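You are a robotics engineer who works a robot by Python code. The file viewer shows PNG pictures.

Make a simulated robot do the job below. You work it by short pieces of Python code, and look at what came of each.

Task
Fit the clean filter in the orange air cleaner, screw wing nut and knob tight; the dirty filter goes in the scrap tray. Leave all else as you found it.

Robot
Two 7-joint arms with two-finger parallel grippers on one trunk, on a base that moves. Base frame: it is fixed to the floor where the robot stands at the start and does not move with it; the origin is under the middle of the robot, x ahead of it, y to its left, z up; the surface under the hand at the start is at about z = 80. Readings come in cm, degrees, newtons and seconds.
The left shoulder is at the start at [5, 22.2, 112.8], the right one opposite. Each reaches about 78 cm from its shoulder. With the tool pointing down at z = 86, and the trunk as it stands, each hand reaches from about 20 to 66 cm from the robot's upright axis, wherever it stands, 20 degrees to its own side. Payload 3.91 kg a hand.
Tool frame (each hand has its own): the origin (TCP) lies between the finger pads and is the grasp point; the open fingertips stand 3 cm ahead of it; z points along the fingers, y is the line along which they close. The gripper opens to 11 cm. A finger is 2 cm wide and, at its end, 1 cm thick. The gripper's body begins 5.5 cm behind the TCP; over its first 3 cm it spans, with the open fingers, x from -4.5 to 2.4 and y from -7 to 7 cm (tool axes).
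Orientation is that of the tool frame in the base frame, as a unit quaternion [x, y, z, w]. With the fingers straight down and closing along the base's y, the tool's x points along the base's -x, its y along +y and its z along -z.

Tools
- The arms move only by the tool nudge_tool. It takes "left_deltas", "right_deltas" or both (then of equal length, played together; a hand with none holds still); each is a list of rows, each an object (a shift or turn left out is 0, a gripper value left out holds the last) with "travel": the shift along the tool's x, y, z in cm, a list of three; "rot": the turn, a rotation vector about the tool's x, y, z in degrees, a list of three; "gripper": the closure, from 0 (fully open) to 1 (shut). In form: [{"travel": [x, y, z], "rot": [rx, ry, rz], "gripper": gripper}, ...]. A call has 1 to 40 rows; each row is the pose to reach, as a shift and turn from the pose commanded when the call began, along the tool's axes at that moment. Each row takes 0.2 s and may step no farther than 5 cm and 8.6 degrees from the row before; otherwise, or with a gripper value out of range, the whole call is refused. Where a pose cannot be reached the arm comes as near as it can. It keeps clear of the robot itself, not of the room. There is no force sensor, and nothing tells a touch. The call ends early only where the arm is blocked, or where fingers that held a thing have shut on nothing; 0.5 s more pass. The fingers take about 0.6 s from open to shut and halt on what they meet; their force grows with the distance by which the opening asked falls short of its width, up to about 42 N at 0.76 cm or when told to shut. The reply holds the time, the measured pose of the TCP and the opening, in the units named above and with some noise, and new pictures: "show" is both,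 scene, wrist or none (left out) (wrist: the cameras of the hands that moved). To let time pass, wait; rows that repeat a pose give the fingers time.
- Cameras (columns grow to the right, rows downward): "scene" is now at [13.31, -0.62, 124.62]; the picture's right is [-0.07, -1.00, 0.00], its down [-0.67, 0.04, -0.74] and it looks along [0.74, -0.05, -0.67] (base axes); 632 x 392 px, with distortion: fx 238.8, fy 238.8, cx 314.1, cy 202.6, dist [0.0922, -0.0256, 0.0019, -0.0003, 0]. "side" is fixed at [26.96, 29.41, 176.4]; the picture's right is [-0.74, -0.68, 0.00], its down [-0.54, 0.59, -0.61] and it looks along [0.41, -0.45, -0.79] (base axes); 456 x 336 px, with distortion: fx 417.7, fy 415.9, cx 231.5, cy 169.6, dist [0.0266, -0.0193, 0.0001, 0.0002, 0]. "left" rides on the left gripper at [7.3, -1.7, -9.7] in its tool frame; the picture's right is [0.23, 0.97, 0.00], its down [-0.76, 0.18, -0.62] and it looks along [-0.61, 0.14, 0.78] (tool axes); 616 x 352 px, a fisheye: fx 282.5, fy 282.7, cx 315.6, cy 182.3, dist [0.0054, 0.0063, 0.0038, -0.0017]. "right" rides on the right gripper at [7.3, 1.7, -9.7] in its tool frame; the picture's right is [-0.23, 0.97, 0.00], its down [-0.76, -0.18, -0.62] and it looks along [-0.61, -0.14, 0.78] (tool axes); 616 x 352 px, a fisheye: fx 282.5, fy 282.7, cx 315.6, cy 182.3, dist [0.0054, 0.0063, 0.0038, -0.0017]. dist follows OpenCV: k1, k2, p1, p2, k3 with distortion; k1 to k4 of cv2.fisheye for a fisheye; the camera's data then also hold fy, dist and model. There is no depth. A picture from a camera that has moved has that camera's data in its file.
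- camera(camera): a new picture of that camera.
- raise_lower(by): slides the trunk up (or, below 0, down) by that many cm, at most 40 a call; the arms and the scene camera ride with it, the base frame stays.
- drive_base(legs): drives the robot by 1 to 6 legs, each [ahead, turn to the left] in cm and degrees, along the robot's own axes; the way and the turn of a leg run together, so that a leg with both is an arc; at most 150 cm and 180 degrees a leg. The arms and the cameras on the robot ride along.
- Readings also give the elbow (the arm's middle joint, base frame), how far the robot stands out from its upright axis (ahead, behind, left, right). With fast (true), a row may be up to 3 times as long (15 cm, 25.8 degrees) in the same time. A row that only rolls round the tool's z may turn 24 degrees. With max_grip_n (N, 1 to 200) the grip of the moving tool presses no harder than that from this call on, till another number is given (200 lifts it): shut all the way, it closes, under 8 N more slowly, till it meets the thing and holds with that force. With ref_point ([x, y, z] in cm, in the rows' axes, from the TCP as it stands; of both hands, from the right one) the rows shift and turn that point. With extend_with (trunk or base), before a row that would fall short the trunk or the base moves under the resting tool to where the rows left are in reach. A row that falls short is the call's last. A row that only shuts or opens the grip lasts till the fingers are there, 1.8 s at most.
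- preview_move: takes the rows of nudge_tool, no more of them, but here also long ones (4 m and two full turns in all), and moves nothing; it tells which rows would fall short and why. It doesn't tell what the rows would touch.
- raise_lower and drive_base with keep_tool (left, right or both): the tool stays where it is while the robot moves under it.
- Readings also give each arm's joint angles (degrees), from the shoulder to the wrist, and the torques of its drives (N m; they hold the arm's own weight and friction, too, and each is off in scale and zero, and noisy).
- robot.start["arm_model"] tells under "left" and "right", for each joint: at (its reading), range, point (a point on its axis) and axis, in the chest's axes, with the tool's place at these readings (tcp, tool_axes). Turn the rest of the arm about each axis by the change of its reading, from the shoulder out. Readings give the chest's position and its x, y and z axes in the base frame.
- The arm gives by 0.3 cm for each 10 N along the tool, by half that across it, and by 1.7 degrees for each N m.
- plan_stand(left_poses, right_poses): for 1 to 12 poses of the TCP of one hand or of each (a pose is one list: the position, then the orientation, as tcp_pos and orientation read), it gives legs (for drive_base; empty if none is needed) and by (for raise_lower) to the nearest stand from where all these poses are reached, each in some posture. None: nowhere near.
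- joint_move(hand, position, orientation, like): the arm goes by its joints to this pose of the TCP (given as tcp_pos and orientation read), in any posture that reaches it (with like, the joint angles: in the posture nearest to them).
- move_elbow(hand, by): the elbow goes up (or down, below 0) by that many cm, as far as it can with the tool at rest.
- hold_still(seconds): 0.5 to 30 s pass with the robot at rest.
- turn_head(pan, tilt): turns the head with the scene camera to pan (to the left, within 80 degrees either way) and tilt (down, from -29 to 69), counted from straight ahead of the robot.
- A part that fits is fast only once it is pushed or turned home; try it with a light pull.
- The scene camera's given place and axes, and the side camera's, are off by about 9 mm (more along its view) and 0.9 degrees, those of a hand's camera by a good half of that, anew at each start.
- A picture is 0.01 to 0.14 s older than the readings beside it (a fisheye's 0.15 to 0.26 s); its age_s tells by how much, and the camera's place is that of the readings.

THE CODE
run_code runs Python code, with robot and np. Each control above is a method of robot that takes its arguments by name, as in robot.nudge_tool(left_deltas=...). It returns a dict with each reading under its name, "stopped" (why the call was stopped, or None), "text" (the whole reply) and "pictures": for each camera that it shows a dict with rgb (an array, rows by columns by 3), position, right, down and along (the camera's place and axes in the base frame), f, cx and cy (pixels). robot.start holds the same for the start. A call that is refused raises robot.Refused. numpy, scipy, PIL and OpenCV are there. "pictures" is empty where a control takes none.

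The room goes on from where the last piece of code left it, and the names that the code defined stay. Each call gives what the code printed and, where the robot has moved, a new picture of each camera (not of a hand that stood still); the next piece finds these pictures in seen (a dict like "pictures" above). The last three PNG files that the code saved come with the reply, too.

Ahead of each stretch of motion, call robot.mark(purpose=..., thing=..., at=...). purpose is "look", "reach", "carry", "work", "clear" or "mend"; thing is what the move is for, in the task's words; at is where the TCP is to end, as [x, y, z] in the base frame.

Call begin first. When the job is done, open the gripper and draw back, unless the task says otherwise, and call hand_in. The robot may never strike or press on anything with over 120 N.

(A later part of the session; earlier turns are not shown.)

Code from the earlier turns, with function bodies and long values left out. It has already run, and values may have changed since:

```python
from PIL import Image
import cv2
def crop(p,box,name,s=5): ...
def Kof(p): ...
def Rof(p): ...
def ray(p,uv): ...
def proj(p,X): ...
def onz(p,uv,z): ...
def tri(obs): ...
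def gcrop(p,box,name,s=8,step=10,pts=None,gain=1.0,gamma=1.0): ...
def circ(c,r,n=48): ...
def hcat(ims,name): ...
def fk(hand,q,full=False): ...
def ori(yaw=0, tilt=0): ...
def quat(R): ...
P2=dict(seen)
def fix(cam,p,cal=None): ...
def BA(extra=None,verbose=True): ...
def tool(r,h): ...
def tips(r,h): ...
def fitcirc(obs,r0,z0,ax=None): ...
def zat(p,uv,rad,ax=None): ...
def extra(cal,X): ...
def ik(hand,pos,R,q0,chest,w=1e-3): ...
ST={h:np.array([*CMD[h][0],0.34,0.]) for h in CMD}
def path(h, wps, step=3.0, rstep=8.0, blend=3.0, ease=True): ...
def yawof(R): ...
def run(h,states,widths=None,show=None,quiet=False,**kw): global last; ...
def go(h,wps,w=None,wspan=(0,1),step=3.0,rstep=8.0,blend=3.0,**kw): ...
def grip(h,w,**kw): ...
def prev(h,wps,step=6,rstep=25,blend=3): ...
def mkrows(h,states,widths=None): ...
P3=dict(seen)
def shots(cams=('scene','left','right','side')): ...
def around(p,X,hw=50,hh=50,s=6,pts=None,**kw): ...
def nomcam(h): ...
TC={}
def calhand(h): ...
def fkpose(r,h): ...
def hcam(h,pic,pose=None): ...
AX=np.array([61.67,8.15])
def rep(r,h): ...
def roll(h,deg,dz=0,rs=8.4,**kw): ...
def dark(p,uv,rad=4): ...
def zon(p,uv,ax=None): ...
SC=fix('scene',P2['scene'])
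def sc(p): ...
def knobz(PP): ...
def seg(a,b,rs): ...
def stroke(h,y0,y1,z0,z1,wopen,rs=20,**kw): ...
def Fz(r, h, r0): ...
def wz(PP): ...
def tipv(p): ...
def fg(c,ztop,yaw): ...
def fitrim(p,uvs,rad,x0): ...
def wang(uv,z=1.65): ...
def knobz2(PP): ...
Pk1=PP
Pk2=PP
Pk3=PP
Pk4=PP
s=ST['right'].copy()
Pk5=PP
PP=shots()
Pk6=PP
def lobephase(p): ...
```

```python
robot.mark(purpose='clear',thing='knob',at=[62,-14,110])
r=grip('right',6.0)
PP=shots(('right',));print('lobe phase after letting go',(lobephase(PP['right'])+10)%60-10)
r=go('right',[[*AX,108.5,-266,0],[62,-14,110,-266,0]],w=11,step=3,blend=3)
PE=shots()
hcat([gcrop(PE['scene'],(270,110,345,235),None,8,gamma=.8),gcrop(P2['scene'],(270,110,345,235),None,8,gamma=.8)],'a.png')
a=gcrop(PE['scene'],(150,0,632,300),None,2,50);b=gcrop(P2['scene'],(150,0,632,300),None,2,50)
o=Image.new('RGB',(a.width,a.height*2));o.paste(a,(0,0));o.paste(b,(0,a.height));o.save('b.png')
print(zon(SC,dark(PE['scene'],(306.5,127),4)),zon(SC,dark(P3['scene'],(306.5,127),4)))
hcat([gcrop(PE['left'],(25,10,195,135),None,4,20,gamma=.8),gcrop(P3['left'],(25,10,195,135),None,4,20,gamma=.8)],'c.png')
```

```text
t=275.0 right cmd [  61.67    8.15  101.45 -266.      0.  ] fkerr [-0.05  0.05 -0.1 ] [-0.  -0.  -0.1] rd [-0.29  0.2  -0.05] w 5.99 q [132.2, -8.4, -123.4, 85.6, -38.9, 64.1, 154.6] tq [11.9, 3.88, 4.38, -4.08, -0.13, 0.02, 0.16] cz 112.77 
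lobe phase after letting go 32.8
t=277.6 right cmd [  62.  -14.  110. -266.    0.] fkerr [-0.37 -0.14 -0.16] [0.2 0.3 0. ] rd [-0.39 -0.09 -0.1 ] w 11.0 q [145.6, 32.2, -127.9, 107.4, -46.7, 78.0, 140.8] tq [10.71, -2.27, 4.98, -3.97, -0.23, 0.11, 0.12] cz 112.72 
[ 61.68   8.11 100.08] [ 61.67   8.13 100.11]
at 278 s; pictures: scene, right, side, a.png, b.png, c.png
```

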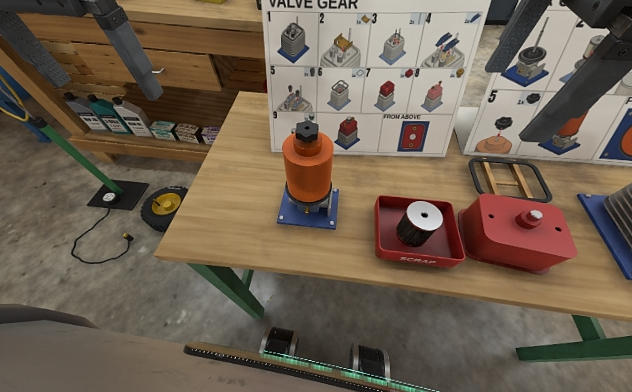

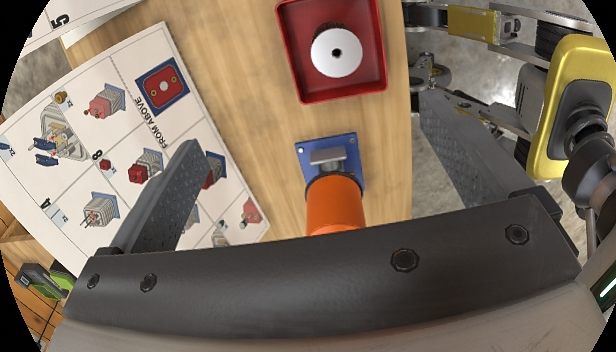

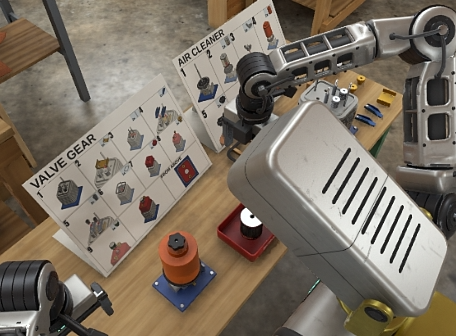

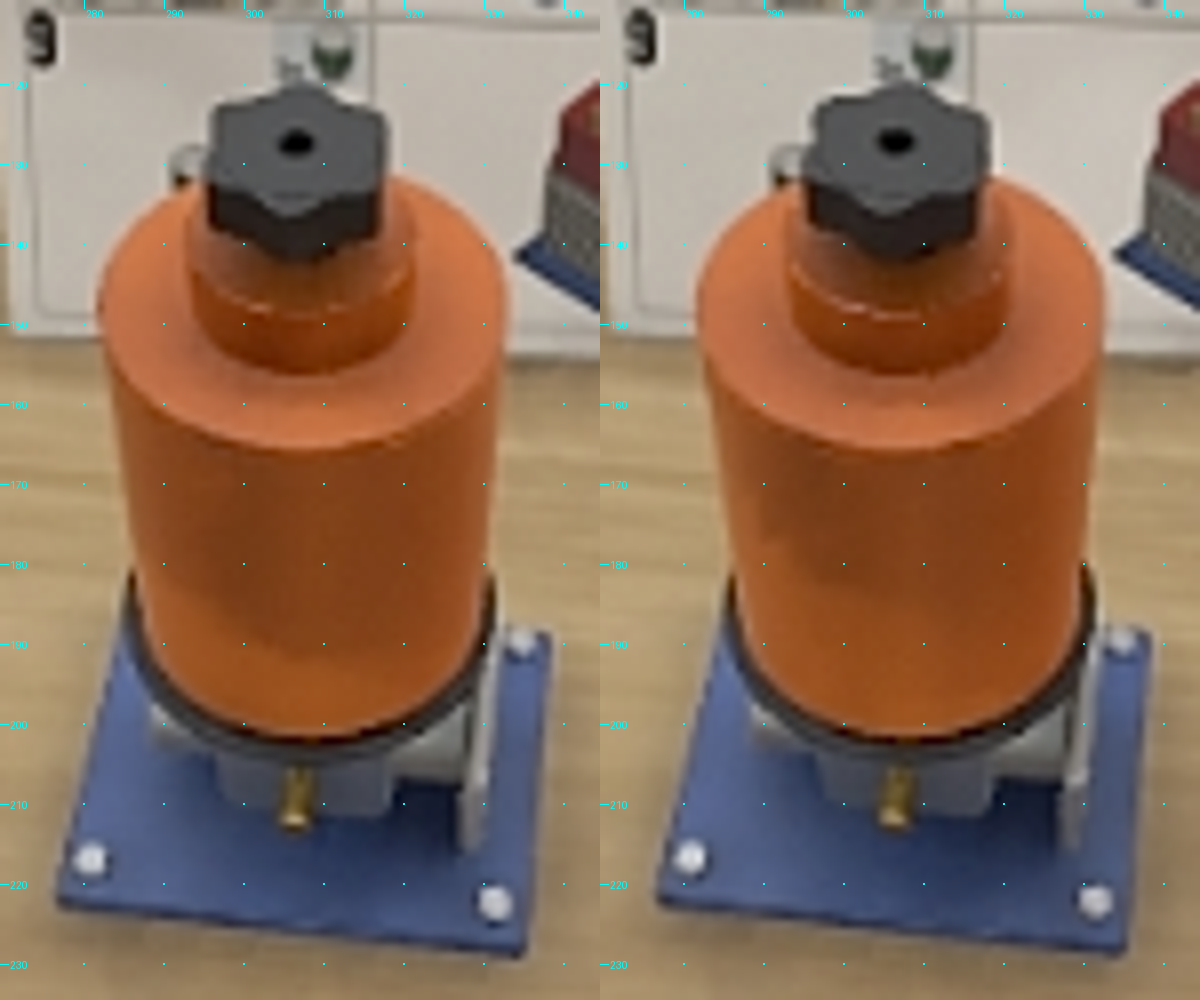

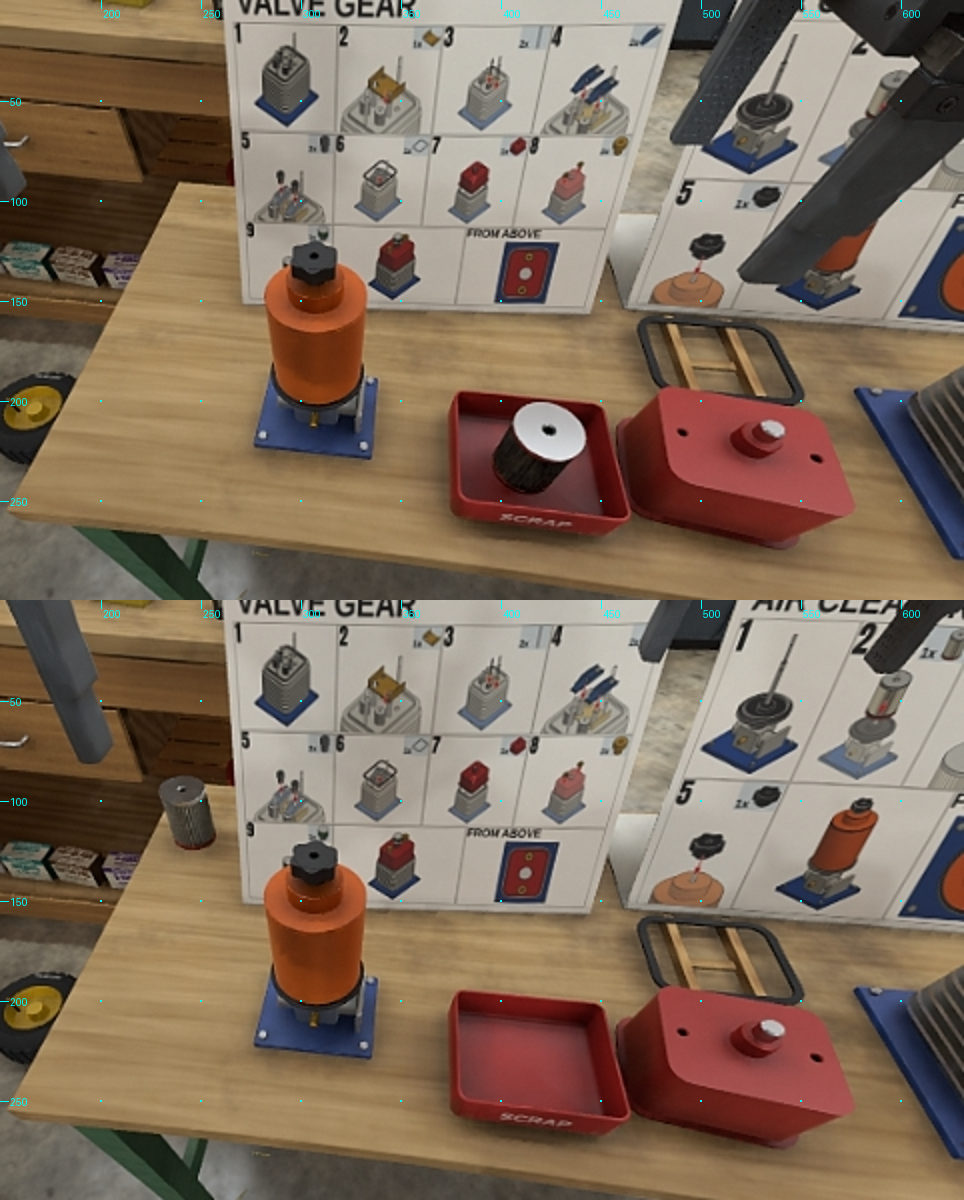

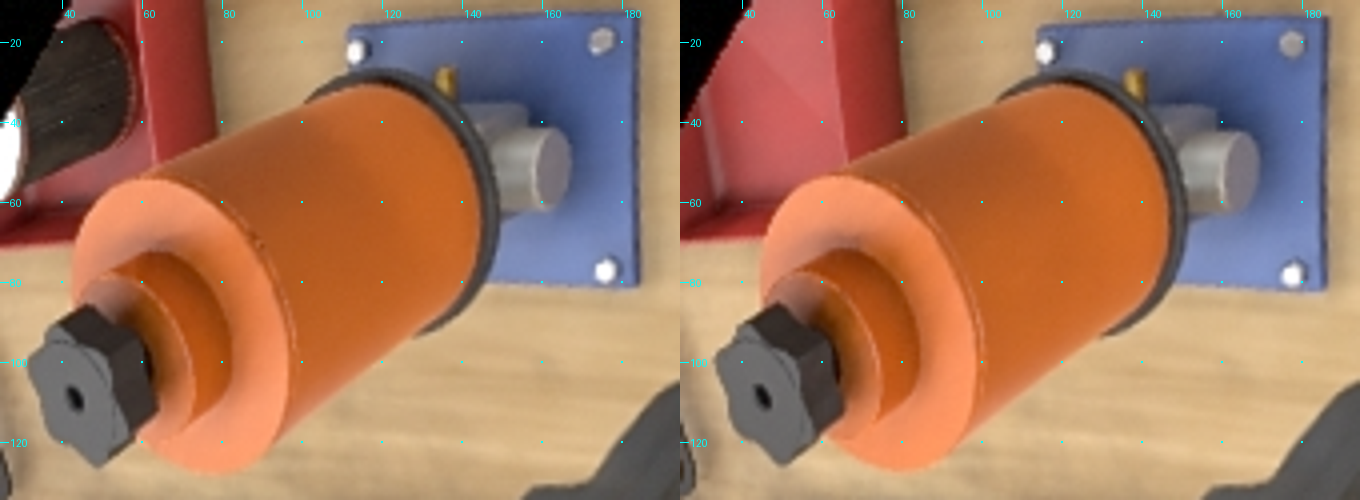

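Request:
hand_in()

```text
Handed in.
```

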